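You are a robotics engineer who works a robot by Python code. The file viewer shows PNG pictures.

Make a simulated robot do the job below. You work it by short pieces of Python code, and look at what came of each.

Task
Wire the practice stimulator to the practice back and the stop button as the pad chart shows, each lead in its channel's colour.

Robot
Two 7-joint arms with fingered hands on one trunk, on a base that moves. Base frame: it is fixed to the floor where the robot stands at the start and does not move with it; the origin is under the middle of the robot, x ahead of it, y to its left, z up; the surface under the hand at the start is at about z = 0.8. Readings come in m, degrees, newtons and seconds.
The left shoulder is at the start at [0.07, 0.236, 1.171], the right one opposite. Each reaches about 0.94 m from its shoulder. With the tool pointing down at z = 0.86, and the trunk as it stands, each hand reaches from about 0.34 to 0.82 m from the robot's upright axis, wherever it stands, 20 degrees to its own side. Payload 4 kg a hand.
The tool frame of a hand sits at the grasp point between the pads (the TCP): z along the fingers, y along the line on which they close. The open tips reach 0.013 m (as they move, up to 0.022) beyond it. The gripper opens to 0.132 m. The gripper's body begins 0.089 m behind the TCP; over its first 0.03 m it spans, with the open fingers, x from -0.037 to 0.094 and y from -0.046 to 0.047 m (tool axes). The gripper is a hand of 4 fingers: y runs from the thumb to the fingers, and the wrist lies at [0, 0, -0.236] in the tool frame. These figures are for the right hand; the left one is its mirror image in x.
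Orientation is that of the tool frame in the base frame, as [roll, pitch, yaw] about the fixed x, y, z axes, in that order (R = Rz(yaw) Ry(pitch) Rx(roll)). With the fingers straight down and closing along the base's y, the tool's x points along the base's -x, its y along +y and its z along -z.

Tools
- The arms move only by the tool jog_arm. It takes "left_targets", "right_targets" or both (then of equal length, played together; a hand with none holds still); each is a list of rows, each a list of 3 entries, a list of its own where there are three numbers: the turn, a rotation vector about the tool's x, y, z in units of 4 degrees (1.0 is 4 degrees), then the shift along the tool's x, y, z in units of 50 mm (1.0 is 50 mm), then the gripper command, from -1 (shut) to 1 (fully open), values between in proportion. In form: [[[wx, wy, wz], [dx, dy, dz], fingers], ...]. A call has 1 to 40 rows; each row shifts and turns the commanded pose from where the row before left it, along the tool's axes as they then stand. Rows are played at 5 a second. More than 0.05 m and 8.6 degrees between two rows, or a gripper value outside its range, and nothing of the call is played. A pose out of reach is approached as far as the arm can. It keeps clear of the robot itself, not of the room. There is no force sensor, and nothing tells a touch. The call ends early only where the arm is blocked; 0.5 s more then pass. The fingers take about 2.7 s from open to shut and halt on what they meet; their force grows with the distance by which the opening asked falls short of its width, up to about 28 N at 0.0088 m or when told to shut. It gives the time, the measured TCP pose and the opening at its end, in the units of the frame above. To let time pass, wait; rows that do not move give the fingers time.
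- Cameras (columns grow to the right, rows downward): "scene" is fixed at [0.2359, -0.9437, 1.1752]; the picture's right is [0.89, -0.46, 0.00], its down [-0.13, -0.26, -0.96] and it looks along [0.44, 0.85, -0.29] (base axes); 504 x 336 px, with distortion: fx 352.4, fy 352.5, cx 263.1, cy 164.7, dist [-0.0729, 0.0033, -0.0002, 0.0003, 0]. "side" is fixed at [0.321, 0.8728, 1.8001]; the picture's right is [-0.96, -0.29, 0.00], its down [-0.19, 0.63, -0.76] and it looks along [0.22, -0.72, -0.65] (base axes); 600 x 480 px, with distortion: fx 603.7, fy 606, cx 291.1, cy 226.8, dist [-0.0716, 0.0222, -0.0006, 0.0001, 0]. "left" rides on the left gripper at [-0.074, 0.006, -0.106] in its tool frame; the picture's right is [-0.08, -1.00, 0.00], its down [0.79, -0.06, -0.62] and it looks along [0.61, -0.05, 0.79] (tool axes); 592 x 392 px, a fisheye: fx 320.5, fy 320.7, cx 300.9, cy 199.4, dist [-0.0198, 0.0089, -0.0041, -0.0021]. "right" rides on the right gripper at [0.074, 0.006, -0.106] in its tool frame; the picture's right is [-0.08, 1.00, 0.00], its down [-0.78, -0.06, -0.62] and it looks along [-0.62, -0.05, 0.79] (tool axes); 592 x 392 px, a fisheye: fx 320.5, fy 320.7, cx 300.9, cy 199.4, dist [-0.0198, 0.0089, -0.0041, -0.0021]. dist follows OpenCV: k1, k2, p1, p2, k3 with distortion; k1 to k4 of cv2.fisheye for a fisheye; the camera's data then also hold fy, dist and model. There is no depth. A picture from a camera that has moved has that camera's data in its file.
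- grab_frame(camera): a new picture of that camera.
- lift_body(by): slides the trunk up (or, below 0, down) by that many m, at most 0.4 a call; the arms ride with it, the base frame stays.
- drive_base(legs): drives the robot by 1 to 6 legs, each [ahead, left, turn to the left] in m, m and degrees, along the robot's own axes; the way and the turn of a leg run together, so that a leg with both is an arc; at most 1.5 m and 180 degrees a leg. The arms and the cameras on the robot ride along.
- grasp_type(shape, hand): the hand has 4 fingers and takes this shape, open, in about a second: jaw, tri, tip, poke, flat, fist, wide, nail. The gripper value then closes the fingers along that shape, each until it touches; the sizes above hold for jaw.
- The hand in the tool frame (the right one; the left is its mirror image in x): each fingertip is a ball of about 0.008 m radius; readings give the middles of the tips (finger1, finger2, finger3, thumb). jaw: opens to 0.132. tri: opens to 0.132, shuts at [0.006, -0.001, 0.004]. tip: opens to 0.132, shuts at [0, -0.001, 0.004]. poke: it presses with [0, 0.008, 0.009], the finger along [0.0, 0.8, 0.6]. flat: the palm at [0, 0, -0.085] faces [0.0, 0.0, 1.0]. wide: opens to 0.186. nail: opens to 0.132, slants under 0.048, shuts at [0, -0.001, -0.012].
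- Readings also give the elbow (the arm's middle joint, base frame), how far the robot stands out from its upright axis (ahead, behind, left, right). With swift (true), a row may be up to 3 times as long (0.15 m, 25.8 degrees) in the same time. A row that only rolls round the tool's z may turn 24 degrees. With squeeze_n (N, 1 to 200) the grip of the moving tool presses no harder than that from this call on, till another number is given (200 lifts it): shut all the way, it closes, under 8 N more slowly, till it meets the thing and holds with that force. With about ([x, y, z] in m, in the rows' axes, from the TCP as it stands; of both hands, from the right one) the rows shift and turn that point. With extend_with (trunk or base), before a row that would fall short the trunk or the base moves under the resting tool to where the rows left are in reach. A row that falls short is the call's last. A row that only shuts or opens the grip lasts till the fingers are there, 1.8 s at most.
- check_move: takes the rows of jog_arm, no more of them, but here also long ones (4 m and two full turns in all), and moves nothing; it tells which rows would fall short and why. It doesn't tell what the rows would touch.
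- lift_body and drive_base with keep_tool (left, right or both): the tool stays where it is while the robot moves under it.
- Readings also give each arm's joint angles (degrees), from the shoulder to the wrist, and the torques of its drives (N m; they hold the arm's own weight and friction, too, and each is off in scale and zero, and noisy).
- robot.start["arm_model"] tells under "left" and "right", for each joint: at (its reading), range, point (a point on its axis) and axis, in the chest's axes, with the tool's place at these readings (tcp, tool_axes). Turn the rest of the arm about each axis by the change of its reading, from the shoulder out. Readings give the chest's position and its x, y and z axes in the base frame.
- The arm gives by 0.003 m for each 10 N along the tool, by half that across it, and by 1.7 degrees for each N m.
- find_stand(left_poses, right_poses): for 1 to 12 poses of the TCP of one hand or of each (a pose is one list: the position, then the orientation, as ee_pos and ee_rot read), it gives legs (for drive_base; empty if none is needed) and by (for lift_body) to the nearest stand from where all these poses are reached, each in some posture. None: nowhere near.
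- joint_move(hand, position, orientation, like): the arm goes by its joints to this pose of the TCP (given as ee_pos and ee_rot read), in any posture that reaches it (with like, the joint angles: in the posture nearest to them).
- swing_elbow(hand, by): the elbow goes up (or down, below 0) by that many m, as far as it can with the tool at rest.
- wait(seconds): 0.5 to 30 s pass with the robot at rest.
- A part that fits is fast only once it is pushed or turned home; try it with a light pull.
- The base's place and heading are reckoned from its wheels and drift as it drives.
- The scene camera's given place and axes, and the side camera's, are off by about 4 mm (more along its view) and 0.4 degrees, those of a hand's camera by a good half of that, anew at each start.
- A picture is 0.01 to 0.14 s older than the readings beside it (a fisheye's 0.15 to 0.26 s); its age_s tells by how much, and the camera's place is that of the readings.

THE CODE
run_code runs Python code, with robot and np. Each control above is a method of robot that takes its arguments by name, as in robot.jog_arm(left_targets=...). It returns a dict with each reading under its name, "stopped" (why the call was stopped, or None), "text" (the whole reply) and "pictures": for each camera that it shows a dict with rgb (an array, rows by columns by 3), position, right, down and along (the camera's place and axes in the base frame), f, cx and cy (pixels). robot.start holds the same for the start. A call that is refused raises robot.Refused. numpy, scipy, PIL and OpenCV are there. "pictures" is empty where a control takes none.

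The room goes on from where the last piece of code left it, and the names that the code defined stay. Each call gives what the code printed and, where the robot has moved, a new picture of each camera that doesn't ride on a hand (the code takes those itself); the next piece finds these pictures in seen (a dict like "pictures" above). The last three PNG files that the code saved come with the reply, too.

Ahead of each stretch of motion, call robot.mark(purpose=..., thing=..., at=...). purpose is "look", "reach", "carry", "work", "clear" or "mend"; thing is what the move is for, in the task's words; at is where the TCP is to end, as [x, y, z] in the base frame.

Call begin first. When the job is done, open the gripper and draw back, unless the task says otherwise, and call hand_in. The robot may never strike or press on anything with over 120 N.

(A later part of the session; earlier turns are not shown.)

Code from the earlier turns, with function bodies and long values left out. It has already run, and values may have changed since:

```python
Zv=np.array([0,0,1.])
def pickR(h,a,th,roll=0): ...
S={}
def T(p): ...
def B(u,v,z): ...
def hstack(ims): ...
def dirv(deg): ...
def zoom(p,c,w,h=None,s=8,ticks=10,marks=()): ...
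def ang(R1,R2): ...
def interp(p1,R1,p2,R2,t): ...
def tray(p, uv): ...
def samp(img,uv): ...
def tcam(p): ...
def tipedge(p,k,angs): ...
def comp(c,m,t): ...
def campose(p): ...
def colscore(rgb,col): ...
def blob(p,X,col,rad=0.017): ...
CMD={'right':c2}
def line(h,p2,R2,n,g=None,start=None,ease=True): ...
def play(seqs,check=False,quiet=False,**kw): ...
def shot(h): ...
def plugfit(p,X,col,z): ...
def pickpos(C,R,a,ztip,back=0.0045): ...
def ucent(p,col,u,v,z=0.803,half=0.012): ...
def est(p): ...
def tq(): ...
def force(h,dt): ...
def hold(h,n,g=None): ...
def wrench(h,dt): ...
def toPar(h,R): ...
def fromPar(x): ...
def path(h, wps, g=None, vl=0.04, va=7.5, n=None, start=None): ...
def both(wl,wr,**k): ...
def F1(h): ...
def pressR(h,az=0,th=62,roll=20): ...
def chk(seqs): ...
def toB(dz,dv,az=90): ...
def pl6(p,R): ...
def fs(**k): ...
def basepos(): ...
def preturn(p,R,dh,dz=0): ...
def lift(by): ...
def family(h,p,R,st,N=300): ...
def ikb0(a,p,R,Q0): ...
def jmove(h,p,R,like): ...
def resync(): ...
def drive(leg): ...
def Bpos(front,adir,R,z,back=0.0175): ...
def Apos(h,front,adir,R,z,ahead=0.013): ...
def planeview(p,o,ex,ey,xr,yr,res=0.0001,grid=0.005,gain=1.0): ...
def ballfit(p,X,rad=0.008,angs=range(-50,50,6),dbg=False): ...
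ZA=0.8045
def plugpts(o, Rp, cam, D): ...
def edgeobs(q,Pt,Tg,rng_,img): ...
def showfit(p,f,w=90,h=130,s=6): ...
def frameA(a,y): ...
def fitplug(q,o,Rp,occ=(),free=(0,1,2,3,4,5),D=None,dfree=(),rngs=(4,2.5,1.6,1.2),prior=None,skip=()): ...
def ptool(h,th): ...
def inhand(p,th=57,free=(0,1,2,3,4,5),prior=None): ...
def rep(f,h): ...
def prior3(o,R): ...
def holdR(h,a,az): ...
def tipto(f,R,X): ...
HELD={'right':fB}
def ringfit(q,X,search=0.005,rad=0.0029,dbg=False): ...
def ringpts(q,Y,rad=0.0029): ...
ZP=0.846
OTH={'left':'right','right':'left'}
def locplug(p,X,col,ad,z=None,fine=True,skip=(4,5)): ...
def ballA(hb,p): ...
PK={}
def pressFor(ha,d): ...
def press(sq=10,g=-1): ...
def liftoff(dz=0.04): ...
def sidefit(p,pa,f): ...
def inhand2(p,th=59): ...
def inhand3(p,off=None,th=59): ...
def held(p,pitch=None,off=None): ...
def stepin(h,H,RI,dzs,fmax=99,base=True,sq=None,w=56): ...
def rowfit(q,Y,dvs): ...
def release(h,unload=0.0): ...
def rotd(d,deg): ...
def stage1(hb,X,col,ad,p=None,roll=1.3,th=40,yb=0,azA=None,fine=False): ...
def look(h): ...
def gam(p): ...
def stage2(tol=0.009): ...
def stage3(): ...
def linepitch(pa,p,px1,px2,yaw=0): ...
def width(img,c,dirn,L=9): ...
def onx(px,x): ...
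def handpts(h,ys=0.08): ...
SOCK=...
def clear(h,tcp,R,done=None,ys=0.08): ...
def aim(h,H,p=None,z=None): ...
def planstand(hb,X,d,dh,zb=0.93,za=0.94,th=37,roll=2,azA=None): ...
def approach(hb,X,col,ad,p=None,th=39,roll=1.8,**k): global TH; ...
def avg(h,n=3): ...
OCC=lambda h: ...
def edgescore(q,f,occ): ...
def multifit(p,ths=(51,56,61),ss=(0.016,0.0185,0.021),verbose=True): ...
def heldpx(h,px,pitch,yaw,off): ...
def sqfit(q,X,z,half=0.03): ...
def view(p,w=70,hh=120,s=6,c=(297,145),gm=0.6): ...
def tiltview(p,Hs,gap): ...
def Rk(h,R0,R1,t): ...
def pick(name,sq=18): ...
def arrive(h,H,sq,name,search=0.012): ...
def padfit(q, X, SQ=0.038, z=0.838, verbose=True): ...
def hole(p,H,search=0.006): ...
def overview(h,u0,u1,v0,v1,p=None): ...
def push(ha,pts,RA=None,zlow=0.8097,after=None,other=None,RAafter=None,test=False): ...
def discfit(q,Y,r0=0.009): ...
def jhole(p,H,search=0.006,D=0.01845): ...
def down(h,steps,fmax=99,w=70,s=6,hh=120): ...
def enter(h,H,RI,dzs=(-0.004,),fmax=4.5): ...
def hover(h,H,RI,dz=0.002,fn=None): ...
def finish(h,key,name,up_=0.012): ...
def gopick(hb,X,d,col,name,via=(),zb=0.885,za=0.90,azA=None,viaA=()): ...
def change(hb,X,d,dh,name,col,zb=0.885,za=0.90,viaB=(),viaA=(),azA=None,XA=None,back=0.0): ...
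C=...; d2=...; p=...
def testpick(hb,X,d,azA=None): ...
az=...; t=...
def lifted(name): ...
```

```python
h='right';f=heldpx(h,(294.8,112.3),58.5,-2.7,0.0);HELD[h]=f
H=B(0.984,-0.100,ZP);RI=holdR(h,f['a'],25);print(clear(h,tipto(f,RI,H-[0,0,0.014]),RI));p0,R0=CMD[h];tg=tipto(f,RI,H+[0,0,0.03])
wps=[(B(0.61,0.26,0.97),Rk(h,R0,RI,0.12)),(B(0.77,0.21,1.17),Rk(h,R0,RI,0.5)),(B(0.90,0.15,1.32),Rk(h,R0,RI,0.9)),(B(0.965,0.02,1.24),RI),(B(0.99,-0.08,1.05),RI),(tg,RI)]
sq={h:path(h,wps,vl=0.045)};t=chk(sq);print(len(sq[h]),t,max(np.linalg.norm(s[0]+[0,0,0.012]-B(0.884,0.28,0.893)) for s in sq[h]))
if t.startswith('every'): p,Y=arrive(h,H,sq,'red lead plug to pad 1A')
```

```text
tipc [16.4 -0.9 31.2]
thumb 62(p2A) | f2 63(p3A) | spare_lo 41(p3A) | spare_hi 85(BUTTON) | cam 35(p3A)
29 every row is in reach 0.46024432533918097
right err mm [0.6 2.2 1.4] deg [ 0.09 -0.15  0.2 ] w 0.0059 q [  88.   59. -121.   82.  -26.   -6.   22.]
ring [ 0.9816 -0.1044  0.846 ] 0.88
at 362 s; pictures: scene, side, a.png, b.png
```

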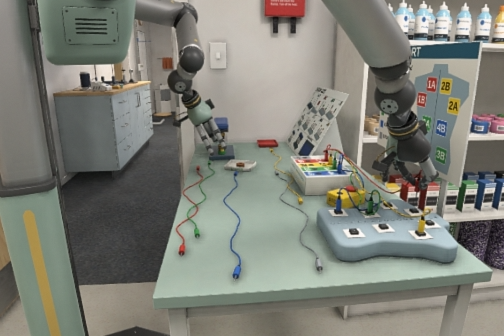

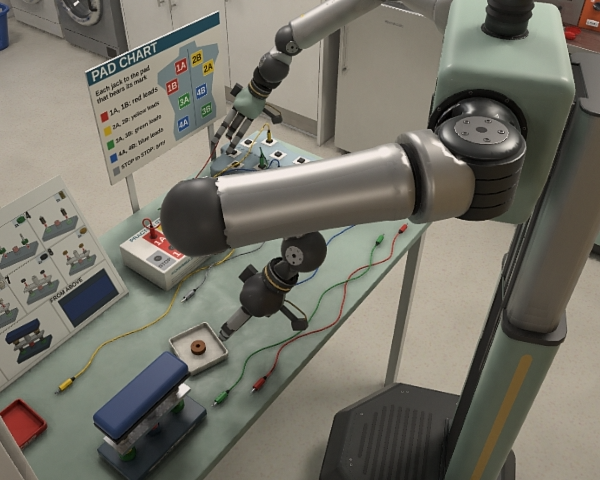

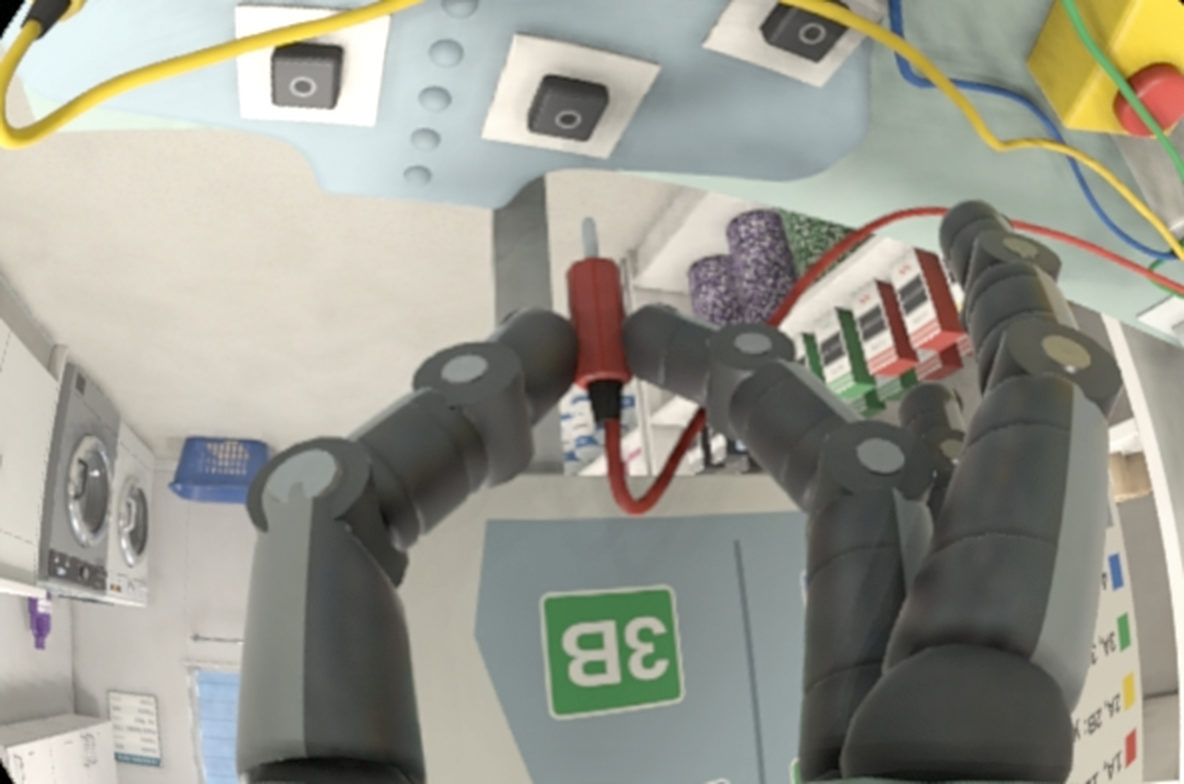

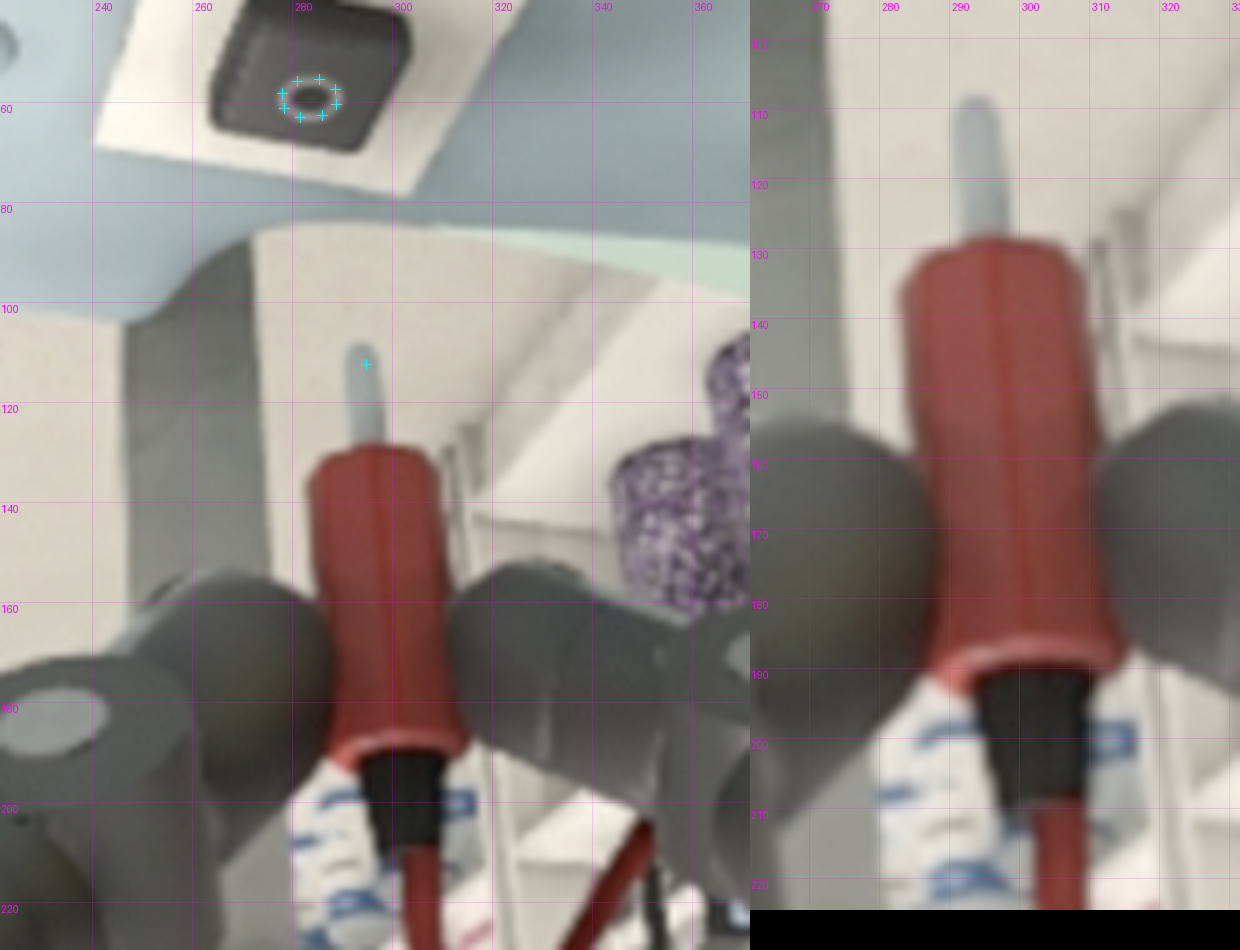

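```python
f=heldpx(h,(293.8,112.1),57,-2.7,-0.0003);HELD[h]=f;RI=holdR(h,f['a'],25)
H=hole(p,Y);robot.mark(purpose='work',thing='red lead plug into pad 1A',at=tipto(f,RI,H+[0,0,-0.014]).round(3).tolist())
H,im=hover(h,H,RI,0.003);im.save('a.png')
```

```text
tipc [16.7 -1.3 30.8]
 pad size 37.8 37.8 centre [ 0.9825 -0.1041  0.838 ] scaled [ 0.983  -0.1038  0.8373] ring [ 0.9816 -0.1044  0.846 ] 0.88 -> [ 0.9827 -0.104   0.8448]
 pad size 38.6 38.5 centre [ 0.9857 -0.1018  0.838 ] scaled [ 0.9842 -0.1025  0.8393] ring [ 0.9862 -0.1017  0.8448] 0.7 -> [ 0.9837 -0.1028  0.8468]
 tip [ 0.9827 -0.104   0.8478] hole-tip mm [ 1.   1.2 -1.1] err [-0.7 -0.1  0.8]
at 364 s; pictures: scene, side, a.png
```

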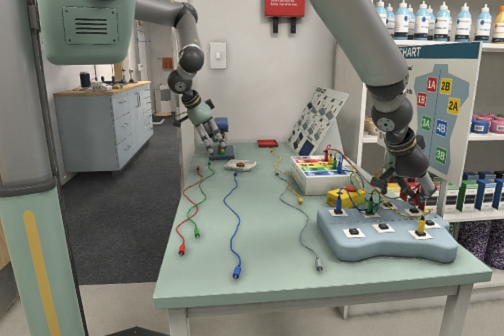

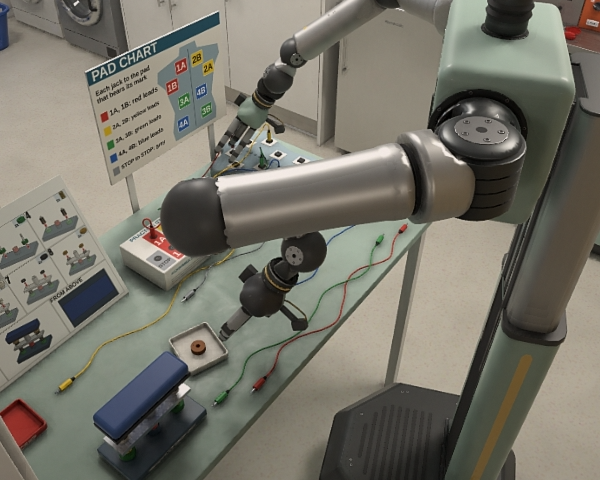

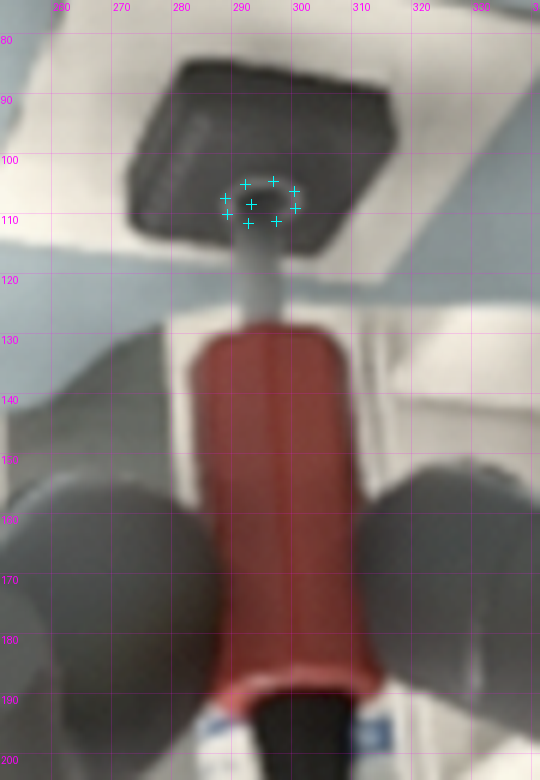

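```python
H=H-dirv(25)*0.0003
ims,F=enter(h,H,RI,(-0.005,));hstack(ims).save('a.png')
```

```text
-0.005 [-1.8 -0.6  5.4] [-0.1 -0.3  2. ] 0.0061
at 365 s; pictures: scene, side, a.png
```

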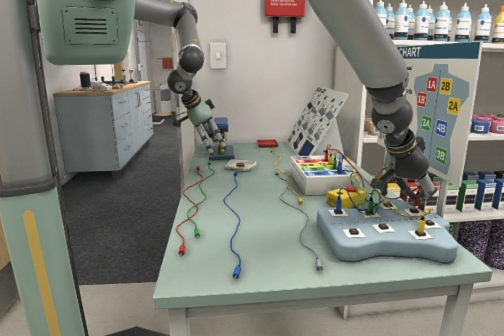

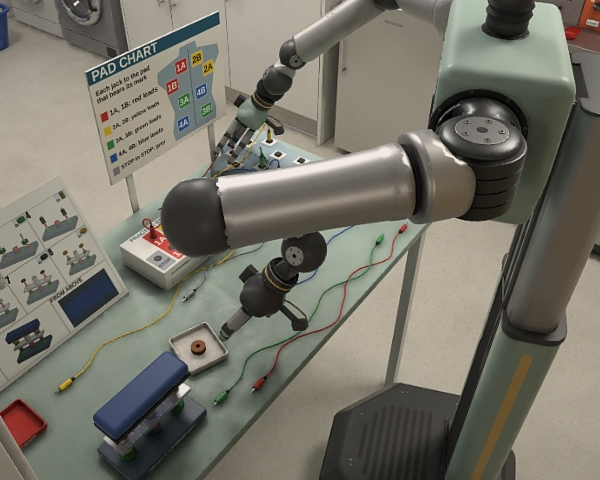

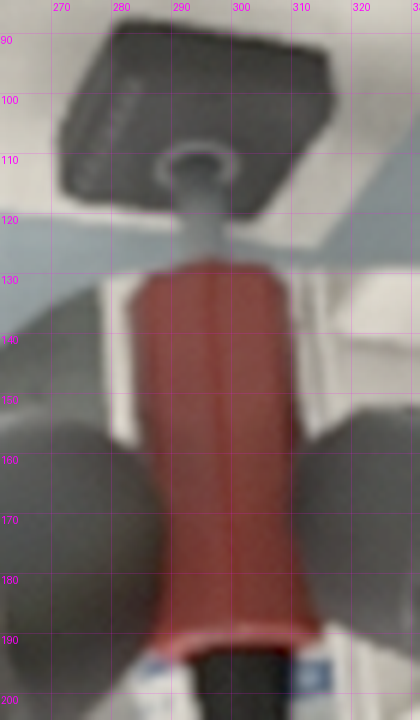

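```python
ims,F=down(h,[-dirv(25)*0.0025-Zv*0.004],fmax=9)
if F[2]<9:
    im,F=down(h,[0.009,0.004,0.002],fmax=15);ims+=im
hstack(ims).save('a.png')
```

```text
[-0.0025 -0.0002 -0.004 ] [0.9 0.1 4. ] [0.5 1.2 3.3] 0.0061
0.009 [-1.6 -2.1 13.2] [0.8 0.8 9.2] 0.007
0.004 [ 2.2 -0.5 10.4] [0.4 0.6 9.6] 0.0076
0.002 [-1.2 -0.7 16.8] [ 0.5  0.5 11.3] 0.0076
at 368 s; pictures: scene, side, a.png
```

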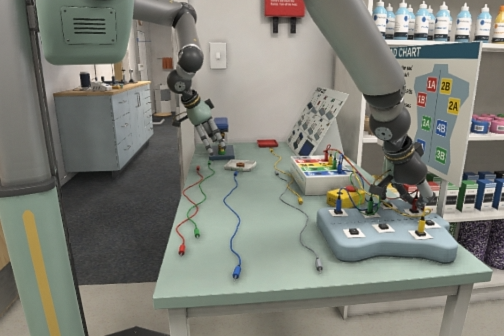

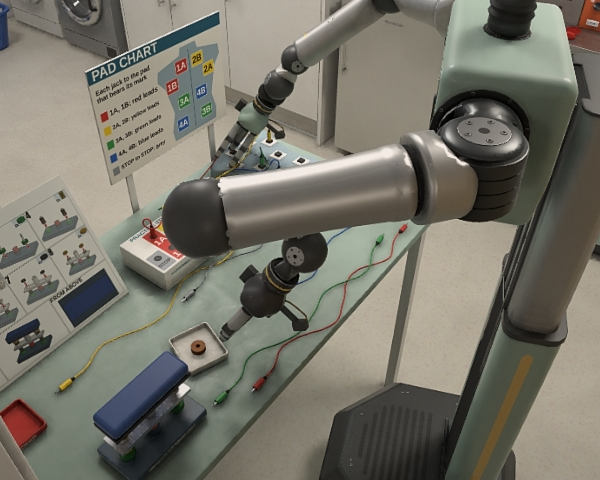

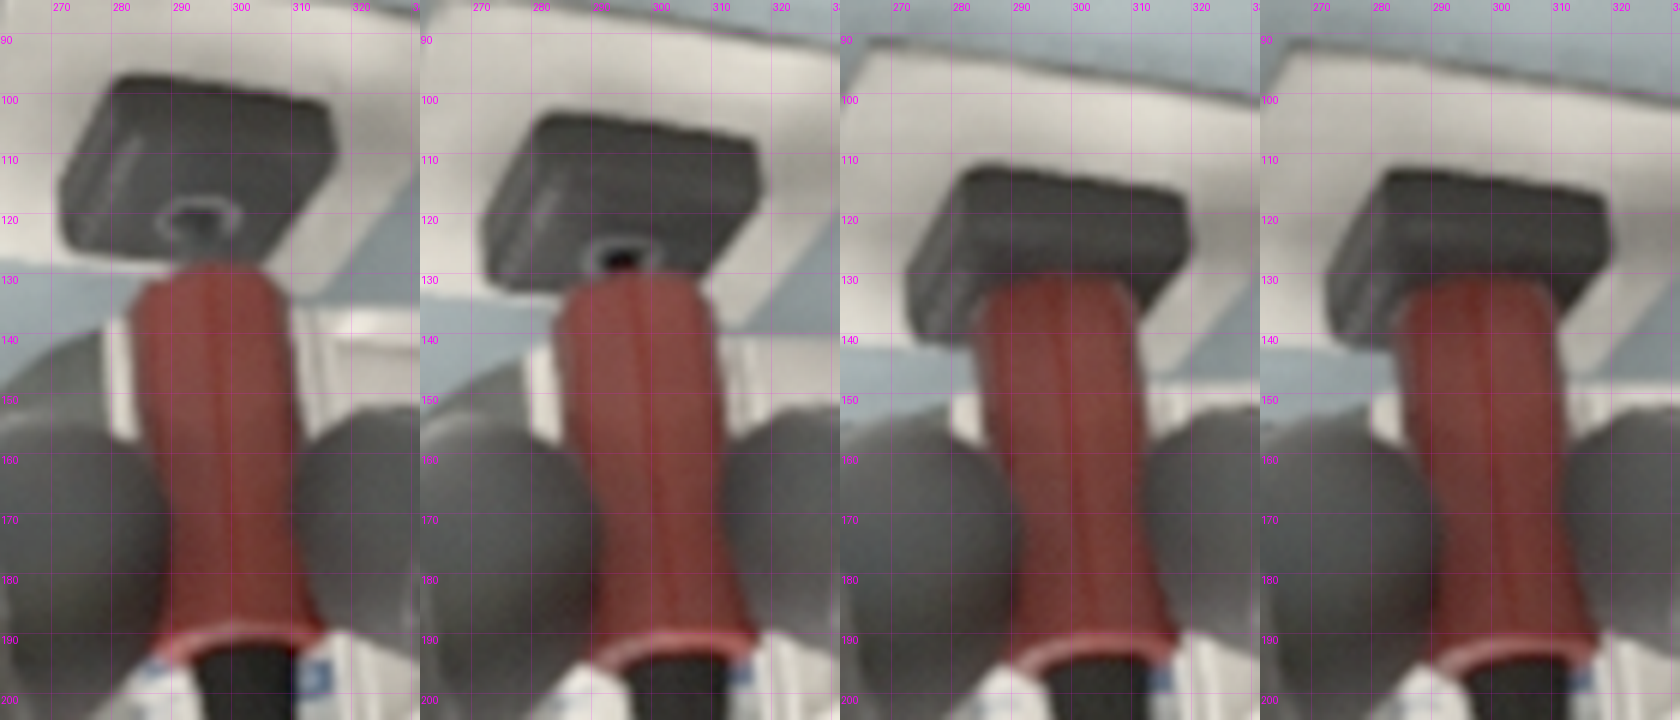

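```python
finish(h,'p1A','red lead plug in pad 1A',0.0148)
```

```text
-0.0148 [-1.5  0.5 -6.4] [ 0.7  1.6 -1.5] 0.0067
at 372 s; pictures: scene, side, a.png, b.png
```

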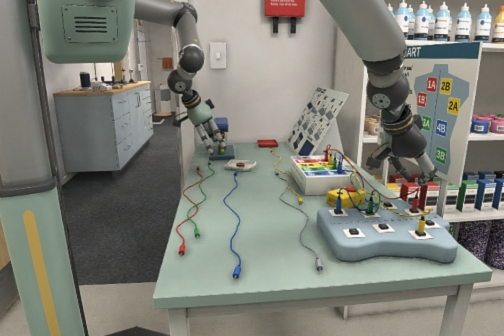

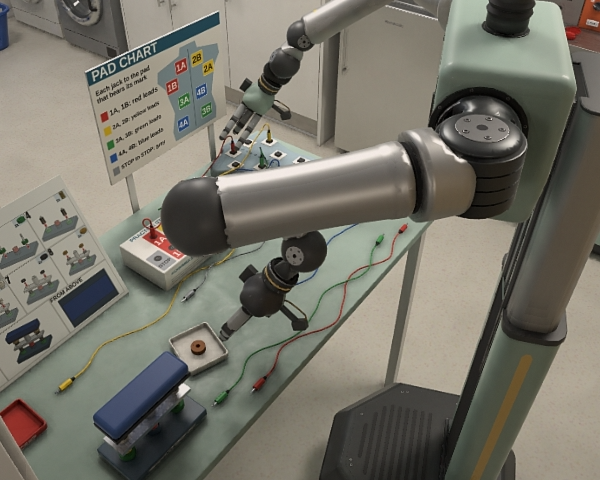

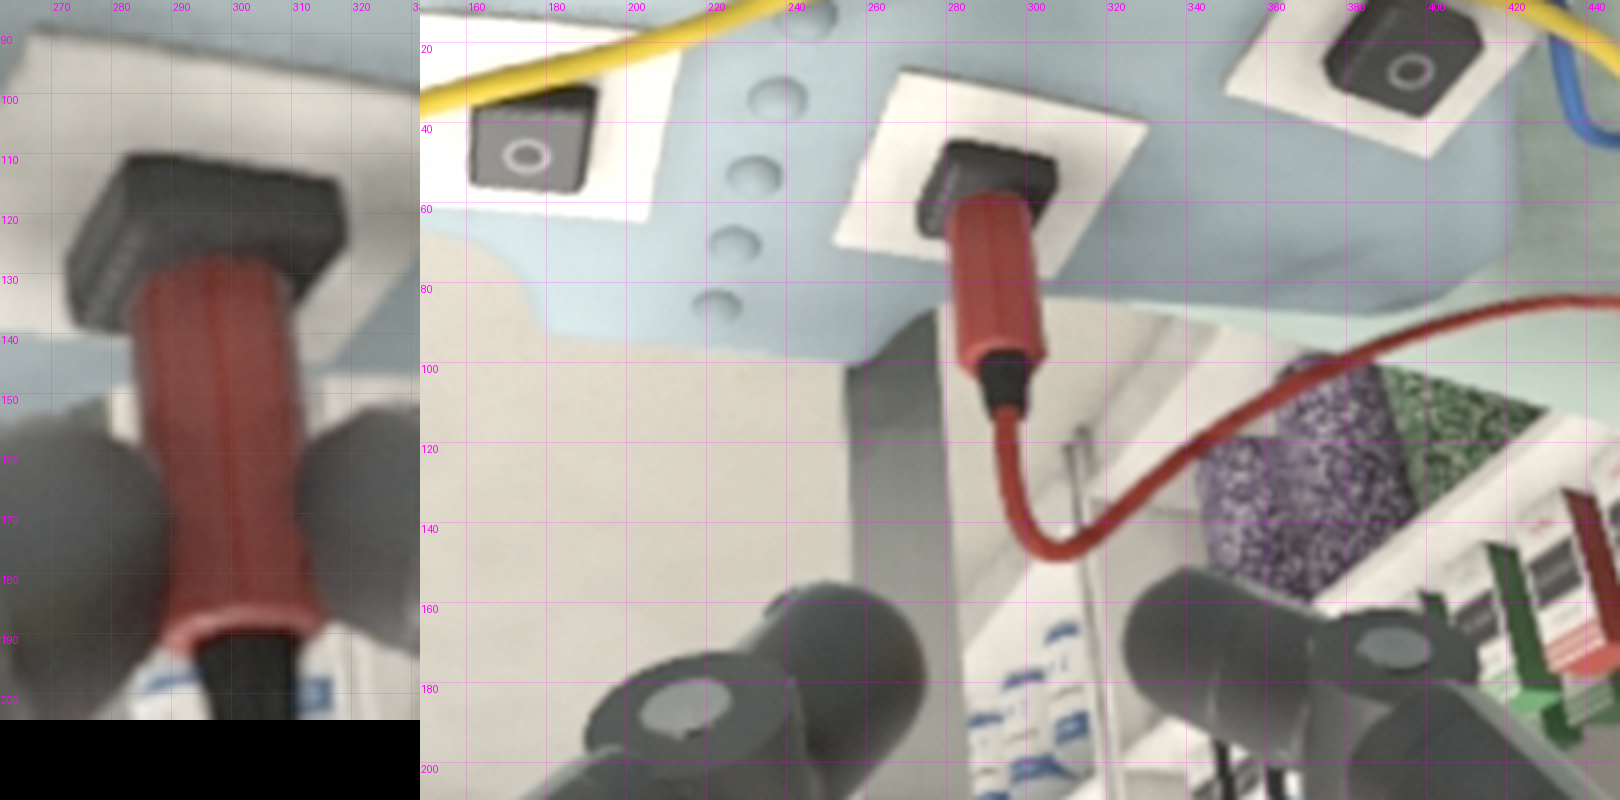

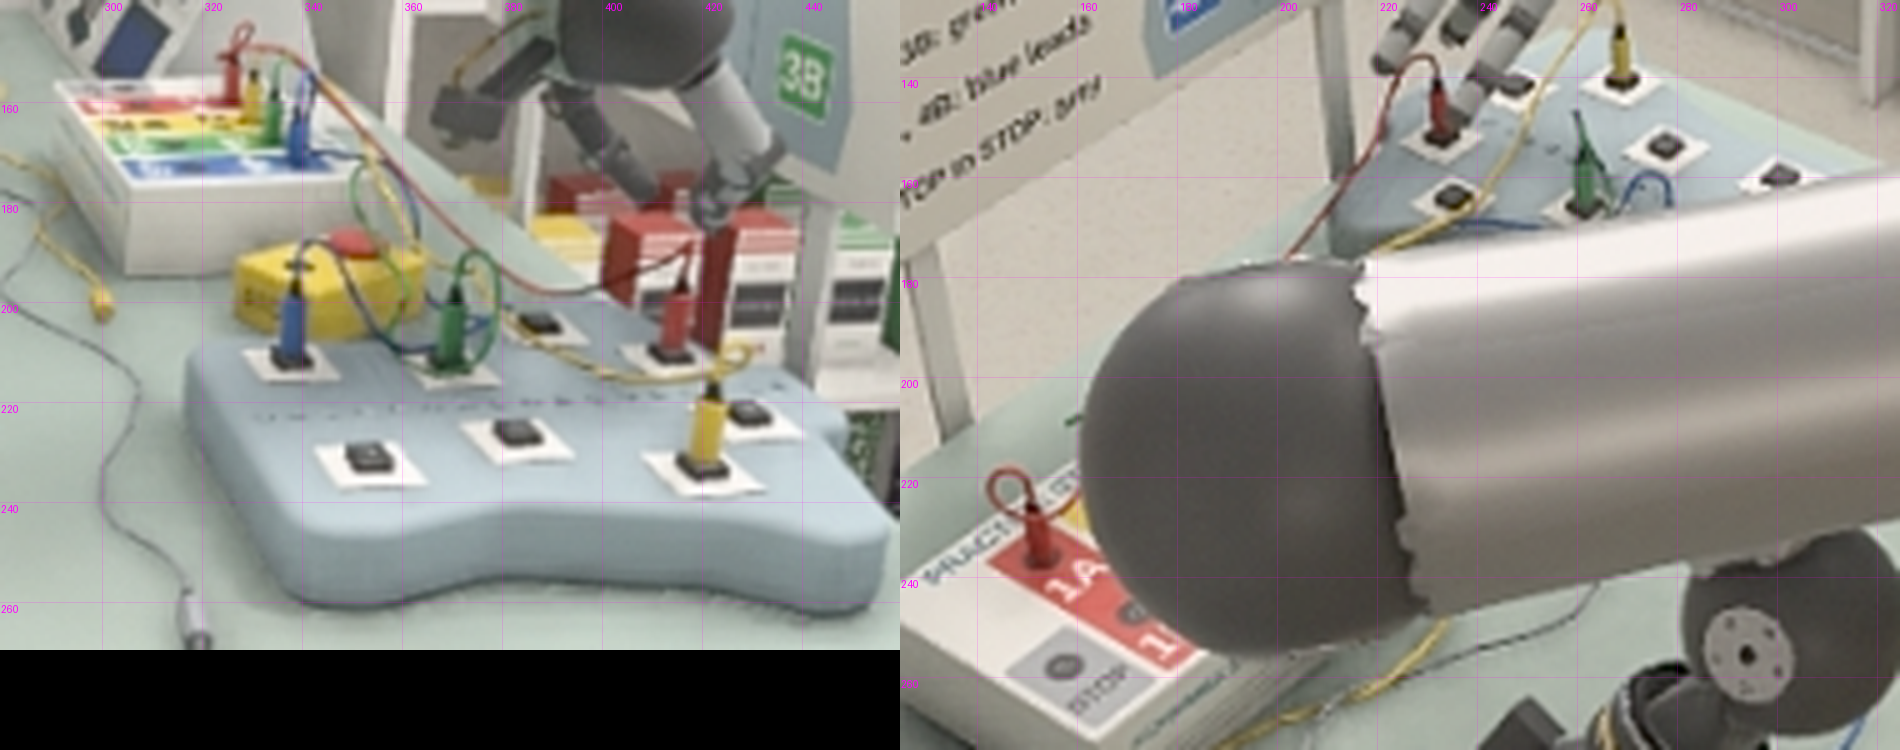

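```python
res=gopick('right',B(0.588,0.346,ZA),dirv(83),'b','second blue lead, left plug',via=[(B(0.90,-0.07,0.985),0.08),(B(0.74,0.10,0.97),0.5)],azA=-3)
if res: p,C,d2=res
```

```text
21 every row is in reach
left err mm [-0.7  1.8 -0.1] deg [0.27 0.58 0.04] w 0.0189 q [  91.   47. -122.  117.  -47.  -46.   29.]
right err mm [ 0.4 -0.7 -1.4] deg [-0.29  0.03 -0.11] w 0.0186 q [ 49.  22. -85. 102. -35. -40. 161.]
 plug [0.5838 0.3432 0.8045] dir 80.7 size [11.6 27.5] rms None
at 377 s; pictures: scene, side, a.png
```

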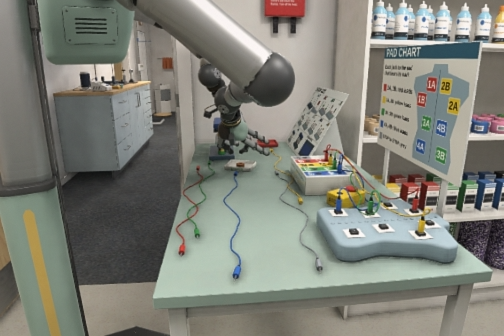

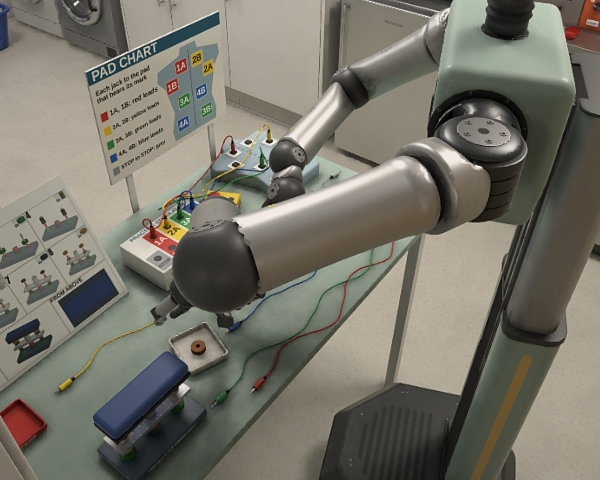

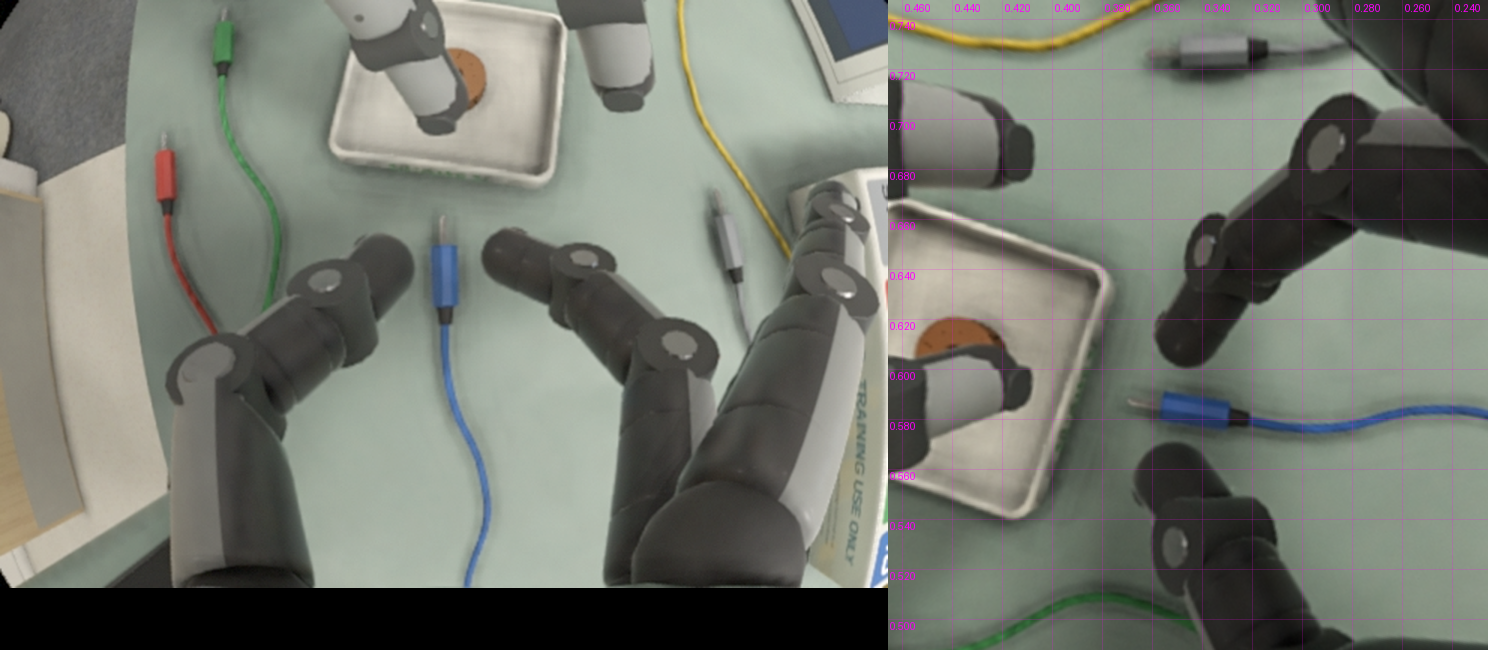

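```python
t=testpick('right',C,d2,-3);print(t)
if t.startswith('every'): print(approach('right',C,'b',d2,p,azA=-3))
p=look('right');zoom(gam(p),(298,100),240,200,4,20).save('b.png')
```

```text
every row is in reach
 plug [0.5838 0.3432 0.8045] dir 81.2 size [11.6 27.5] rms None
 plug [0.5843 0.3455 0.8045] dir 78.8 size [11.8 27.7] rms 0.44
 ball off mm [-0.4  3. ]
 F [ 0.8 -0.6  1.3] dz [np.float64(1.8), np.float64(1.4)]
 plug [0.5841 0.3451 0.8045] dir 78.8 size [11.7 27.9] rms 0.66
 ball off mm [-0.5  2.4]
 corr B [-0.2 -0.4 -1. ] A [-0.4 -1.6  0. ]
True
at 380 s; pictures: scene, side, a.png, b.png
```

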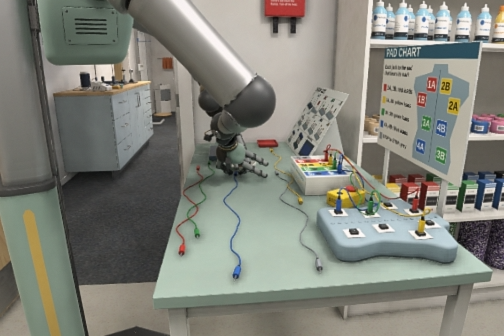

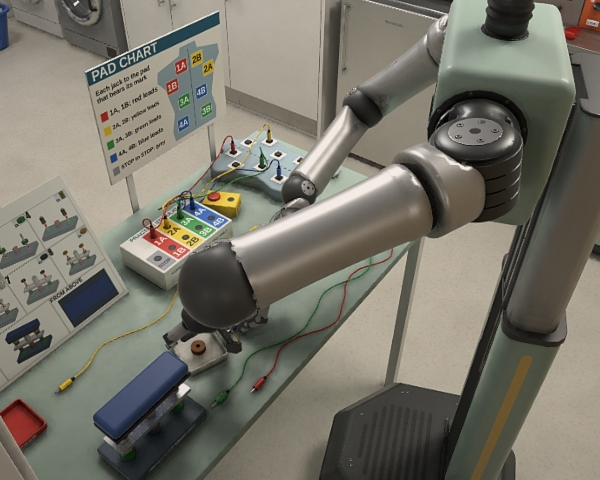

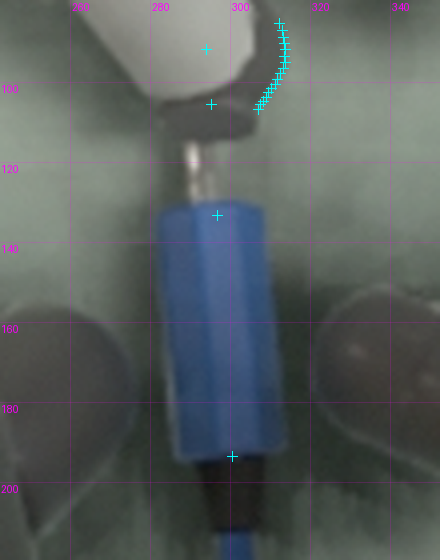

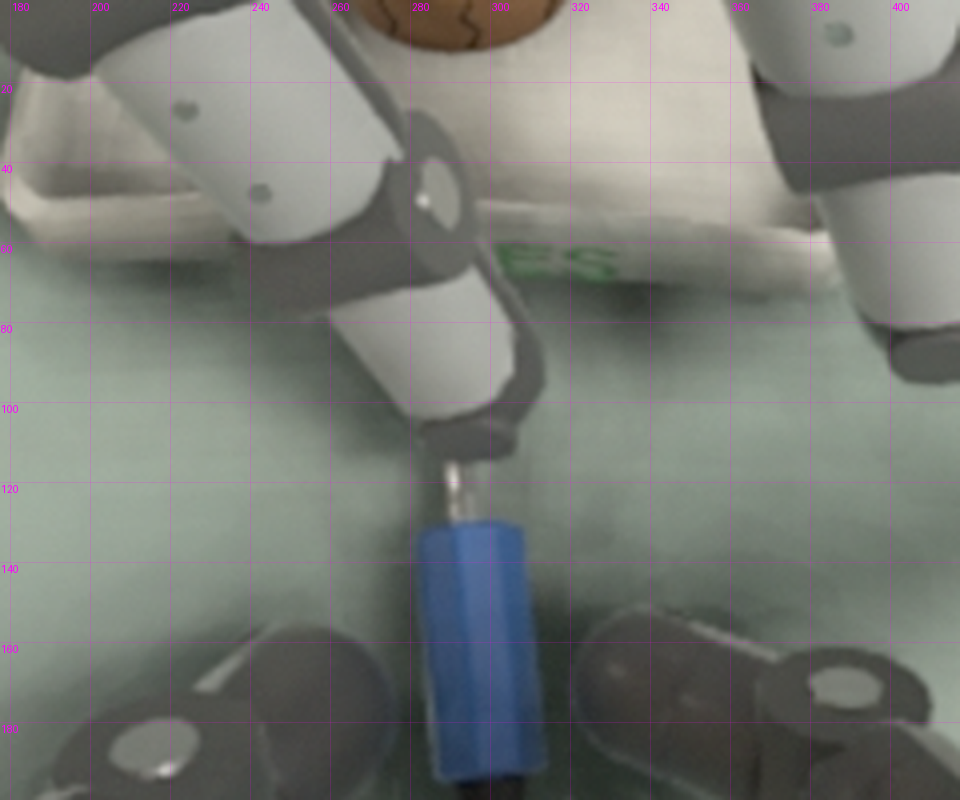

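```python
def pick(name,sq=18):
    hb,ha=PK['hb'],PK['ha'];p,f=press(sq);im0=showfit(p,f,90,130,5);tp=np.array(S[hb+'_fingertips']);gap=tp[1,1]-tp[3,1]
    if (S[hb+'_grip_width']<0.0065 and gap<0.022) or f['rms']>0.7: im0.save('a.png');print('NOT lifted');return False
    lifted(name);return True
PK['a']=PK['a']-dirv(-10)*0.0009
pick('blue lead plug')
```

```text
left err mm [-0.1  3.1  0.1] deg [ 0.06  0.51 -0.12] w 0.0189 q [  79.   42. -126.  107.  -31.  -50.   18.]
right err mm [1.8 0.4 1.3] deg [0.01 0.12 0.01] w 0.0092 q [ 40.  20. -86.  93. -21. -40. 149.]
[[0.0226, 0.0961, -0.0061], [-0.0002, 0.0123, 0.0037], [-0.0226, 0.0937, -0.0051], [0.0002, -0.0112, 0.0027]]
 s 18.9 off -2.4
pitch 53.8 yaw -2.5 pinch in plug frame mm [-19.1  -0.9  -1.1] tip [18.5 -0.8 32. ] rms 0.45 sd [0.4 0.2 0.6 1.  1.1 0.3]
left err mm [0.2 1.3 0.3] deg [0.27 0.68 0.  ] w 0.0189 q [  86.   46. -120.  116.  -48.  -49.   29.]
right err mm [-0.   0.4  0.2] deg [-0.05  0.12  0.08] w 0.0084 q [ 40.  21. -80.  99. -28. -44. 152.]
[[0.0231, 0.0793, 0.0036], [0.0002, 0.0125, 0.0049], [-0.0231, 0.0888, -0.0006], [0.0, -0.0123, 0.0032]]
pitch 53.9 yaw -2.5 pinch in plug frame mm [-19.4  -1.1  -1.9] tip [18.  -0.9 32.7] rms 0.36 sd [0.4 0.2 0.8 1.  0.8 0.3]
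pitch 55.8 yaw -3.2 pinch in plug frame mm [-15.7  -1.5  -2.3] tip [14.5 -0.9 30.6] rms 0.28 sd [0.2 0.2 1.5 0.5]
tipc [ 0.0167 -0.0008  0.0314]
0.673 pitch 56.2 yaw -3.2 pinch in plug frame mm [-17.6  -0.1   2.1] tip [19.3 -1.2 29.6] rms 0.43 sd [0.6 0.2 0.9 1.2 0.9 0.3]
0.671 pitch 55.4 yaw -3.1 pinch in plug frame mm [-18.2  -0.3   0.9] tip [19.  -1.3 30.5] rms 0.39 sd [0.5 0.2 0.8 0.9 0.8 0.3]
0.667 pitch 55.5 yaw -3.2 pinch in plug frame mm [-18.1  -0.2   1.2] tip [19.  -1.3 30.3] rms 0.39 sd [0.6 0.2 0.9 1.1 0.9 0.3]
0.626 pitch 60.9 yaw -3.3 pinch in plug frame mm [-16.9  -0.    3.8] tip [18.3 -1.1 29.7] rms 0.29 sd [0.9 0.2 1.1 1.1 1.3 0.2]
at 384 s; pictures: scene, side, a.png, b.png
```

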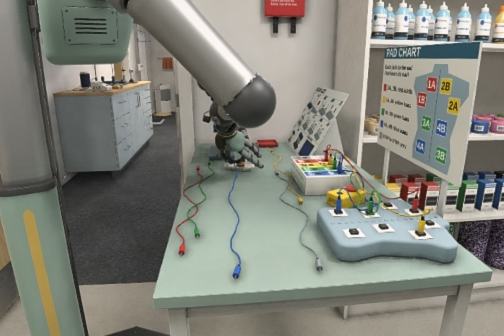

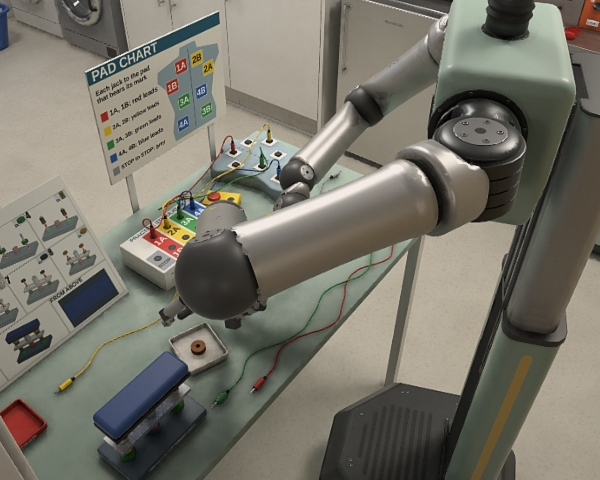

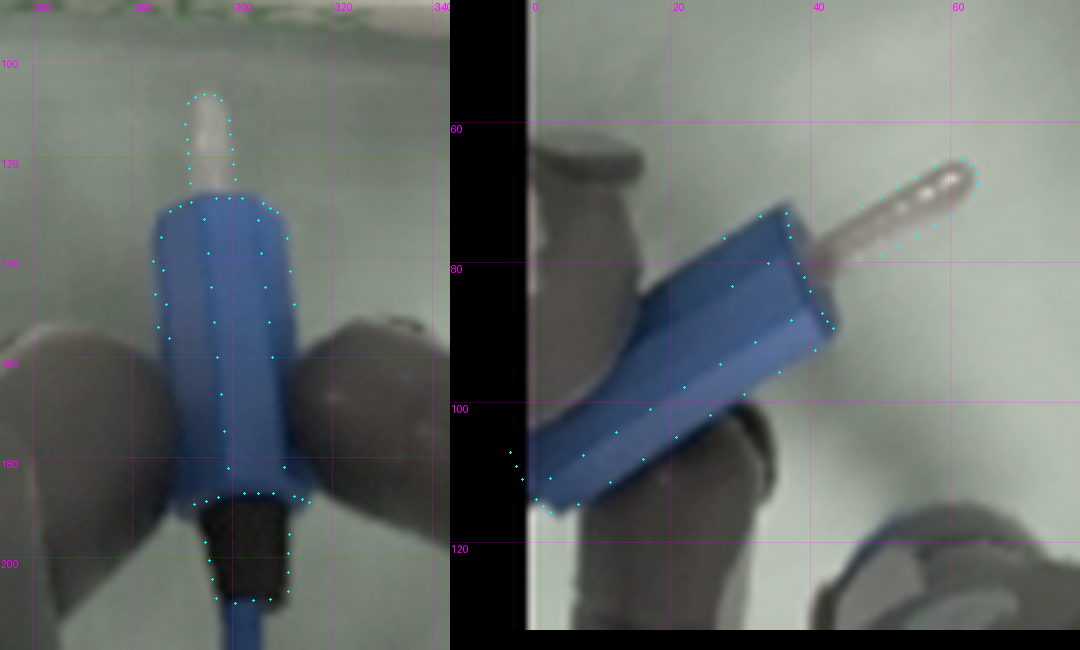

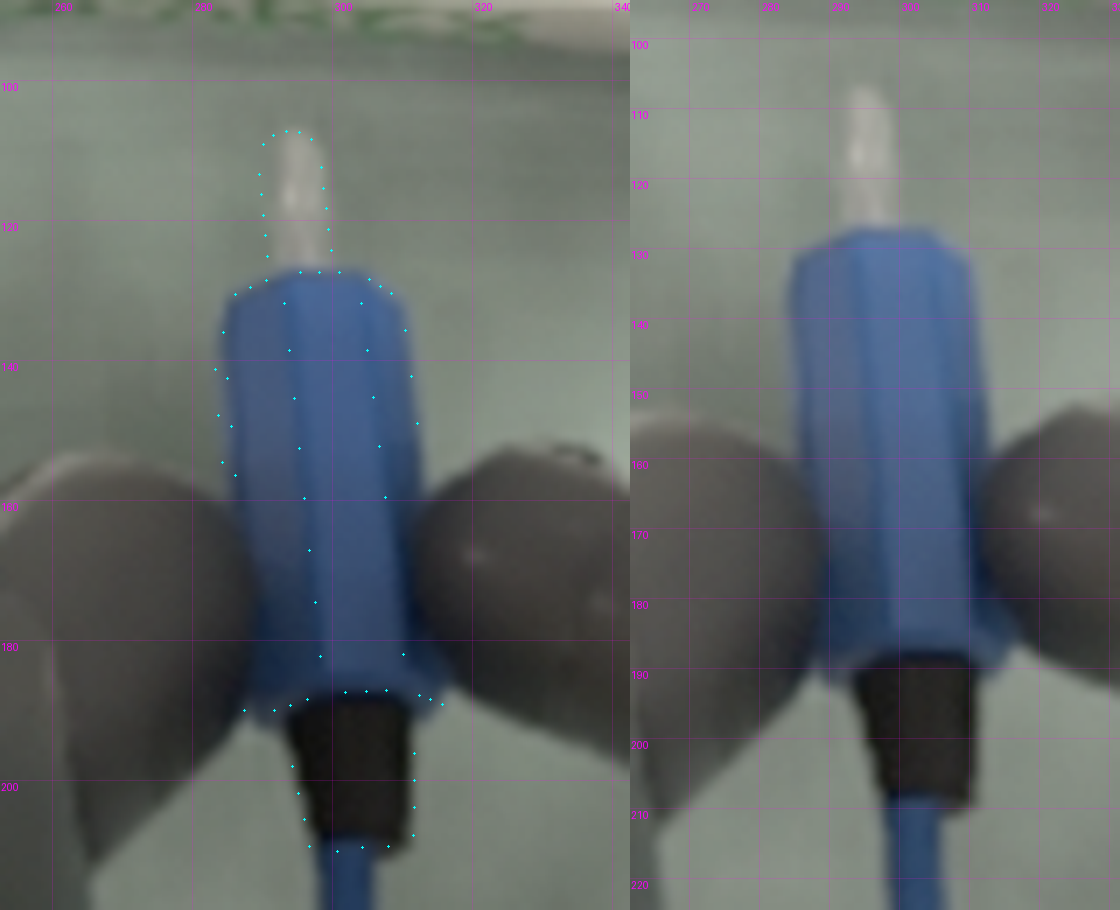

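```python
h='right';f=heldpx(h,(295.2,110.7),56,-2.8,-0.001);HELD[h]=f
SOCK.update(p4A=(0.8045,-0.085,ZP),p3A=(0.874,-0.098,ZP),p1B=(0.938,-0.059,ZP),p1A=(0.984,-0.103,ZP),p2B=(0.986,-0.168,ZP),p2A=(0.938,-0.211,ZP),p4B=(0.875,-0.173,ZP),p3B=(0.802,-0.187,ZP))
H=B(*SOCK['p4B']);best=None
for az in(0,10,20,30,35,40):
    R=holdR(h,f['a'],az);print(az,clear(h,tipto(f,R,H-[0,0,0.014]),R),'|| open:',clear(h,tipto(f,R,H-[0,0,0.014]),R,ys=0.1).split('|')[2:4])
```

```text
tipc [17.  -0.6 31.5]
0 thumb 53(p2A) | f2 32(p3A) | spare_lo 6(p3A) | spare_hi 4(p3A) | cam 80(p4A) || open: [' spare_lo 15(p4A) ', ' spare_hi 14(p3A) ']
10 thumb 51(p2A) | f2 36(p3A) | spare_lo 17(p4A) | spare_hi -4(p3A) | cam 98(p4A) || open: [' spare_lo 5(p4A) ', ' spare_hi 12(p3A) ']
20 thumb 48(p2A) | f2 39(p3A) | spare_lo 16(p4A) | spare_hi 0(p3A) | cam 115(p4A) || open: [' spare_lo -2(p4A) ', ' spare_hi 17(p3A) ']
30 thumb 44(p2A) | f2 44(p3A) | spare_lo 18(p4A) | spare_hi 11(p3A) | cam 130(p4A) || open: [' spare_lo -1(p4A) ', ' spare_hi 21(p4A) ']
35 thumb 41(p2A) | f2 46(p3A) | spare_lo 21(p4A) | spare_hi 18(p3A) | cam 138(p4A) || open: [' spare_lo 4(p4A) ', ' spare_hi 15(p4A) ']
40 thumb 38(p2A) | f2 49(p3A) | spare_lo 26(p4A) | spare_hi 24(p3A) | cam 142(p2A) || open: [' spare_lo 12(p4A) ', ' spare_hi 8(p4A) ']
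at 384 s; pictures: none, as the robot has not moved
```

```python
AZ=36;RI=holdR(h,f['a'],AZ);p0,R0=CMD[h];tg=tipto(f,RI,H+[0,0,0.03])
wps=[(B(0.62,0.2,0.95),Rk(h,R0,RI,0.18)),(B(0.71,-0.04,0.985),Rk(h,R0,RI,0.58)),(B(0.83,-0.14,1.0),Rk(h,R0,RI,0.92)),(B(0.915,-0.145,0.98),RI),(tg+B(0.012,0.008,0.025),RI),(tg,RI)]
sq={h:path(h,wps,vl=0.045)};t=chk(sq);print(len(sq[h]),t)
if t.startswith('every'): p,Y=arrive(h,H,sq,'blue lead plug to pad 4B')
```

```text
24 every row is in reach
right err mm [ 0.2 -1.5  2.1] deg [0.04 0.05 0.1 ] w 0.0073 q [ 45.  83. -76. 101. -27.  -7.  -4.]
ring [ 0.8742 -0.1698  0.846 ] 0.7
at 390 s; pictures: scene, side, a.png, b.png
```

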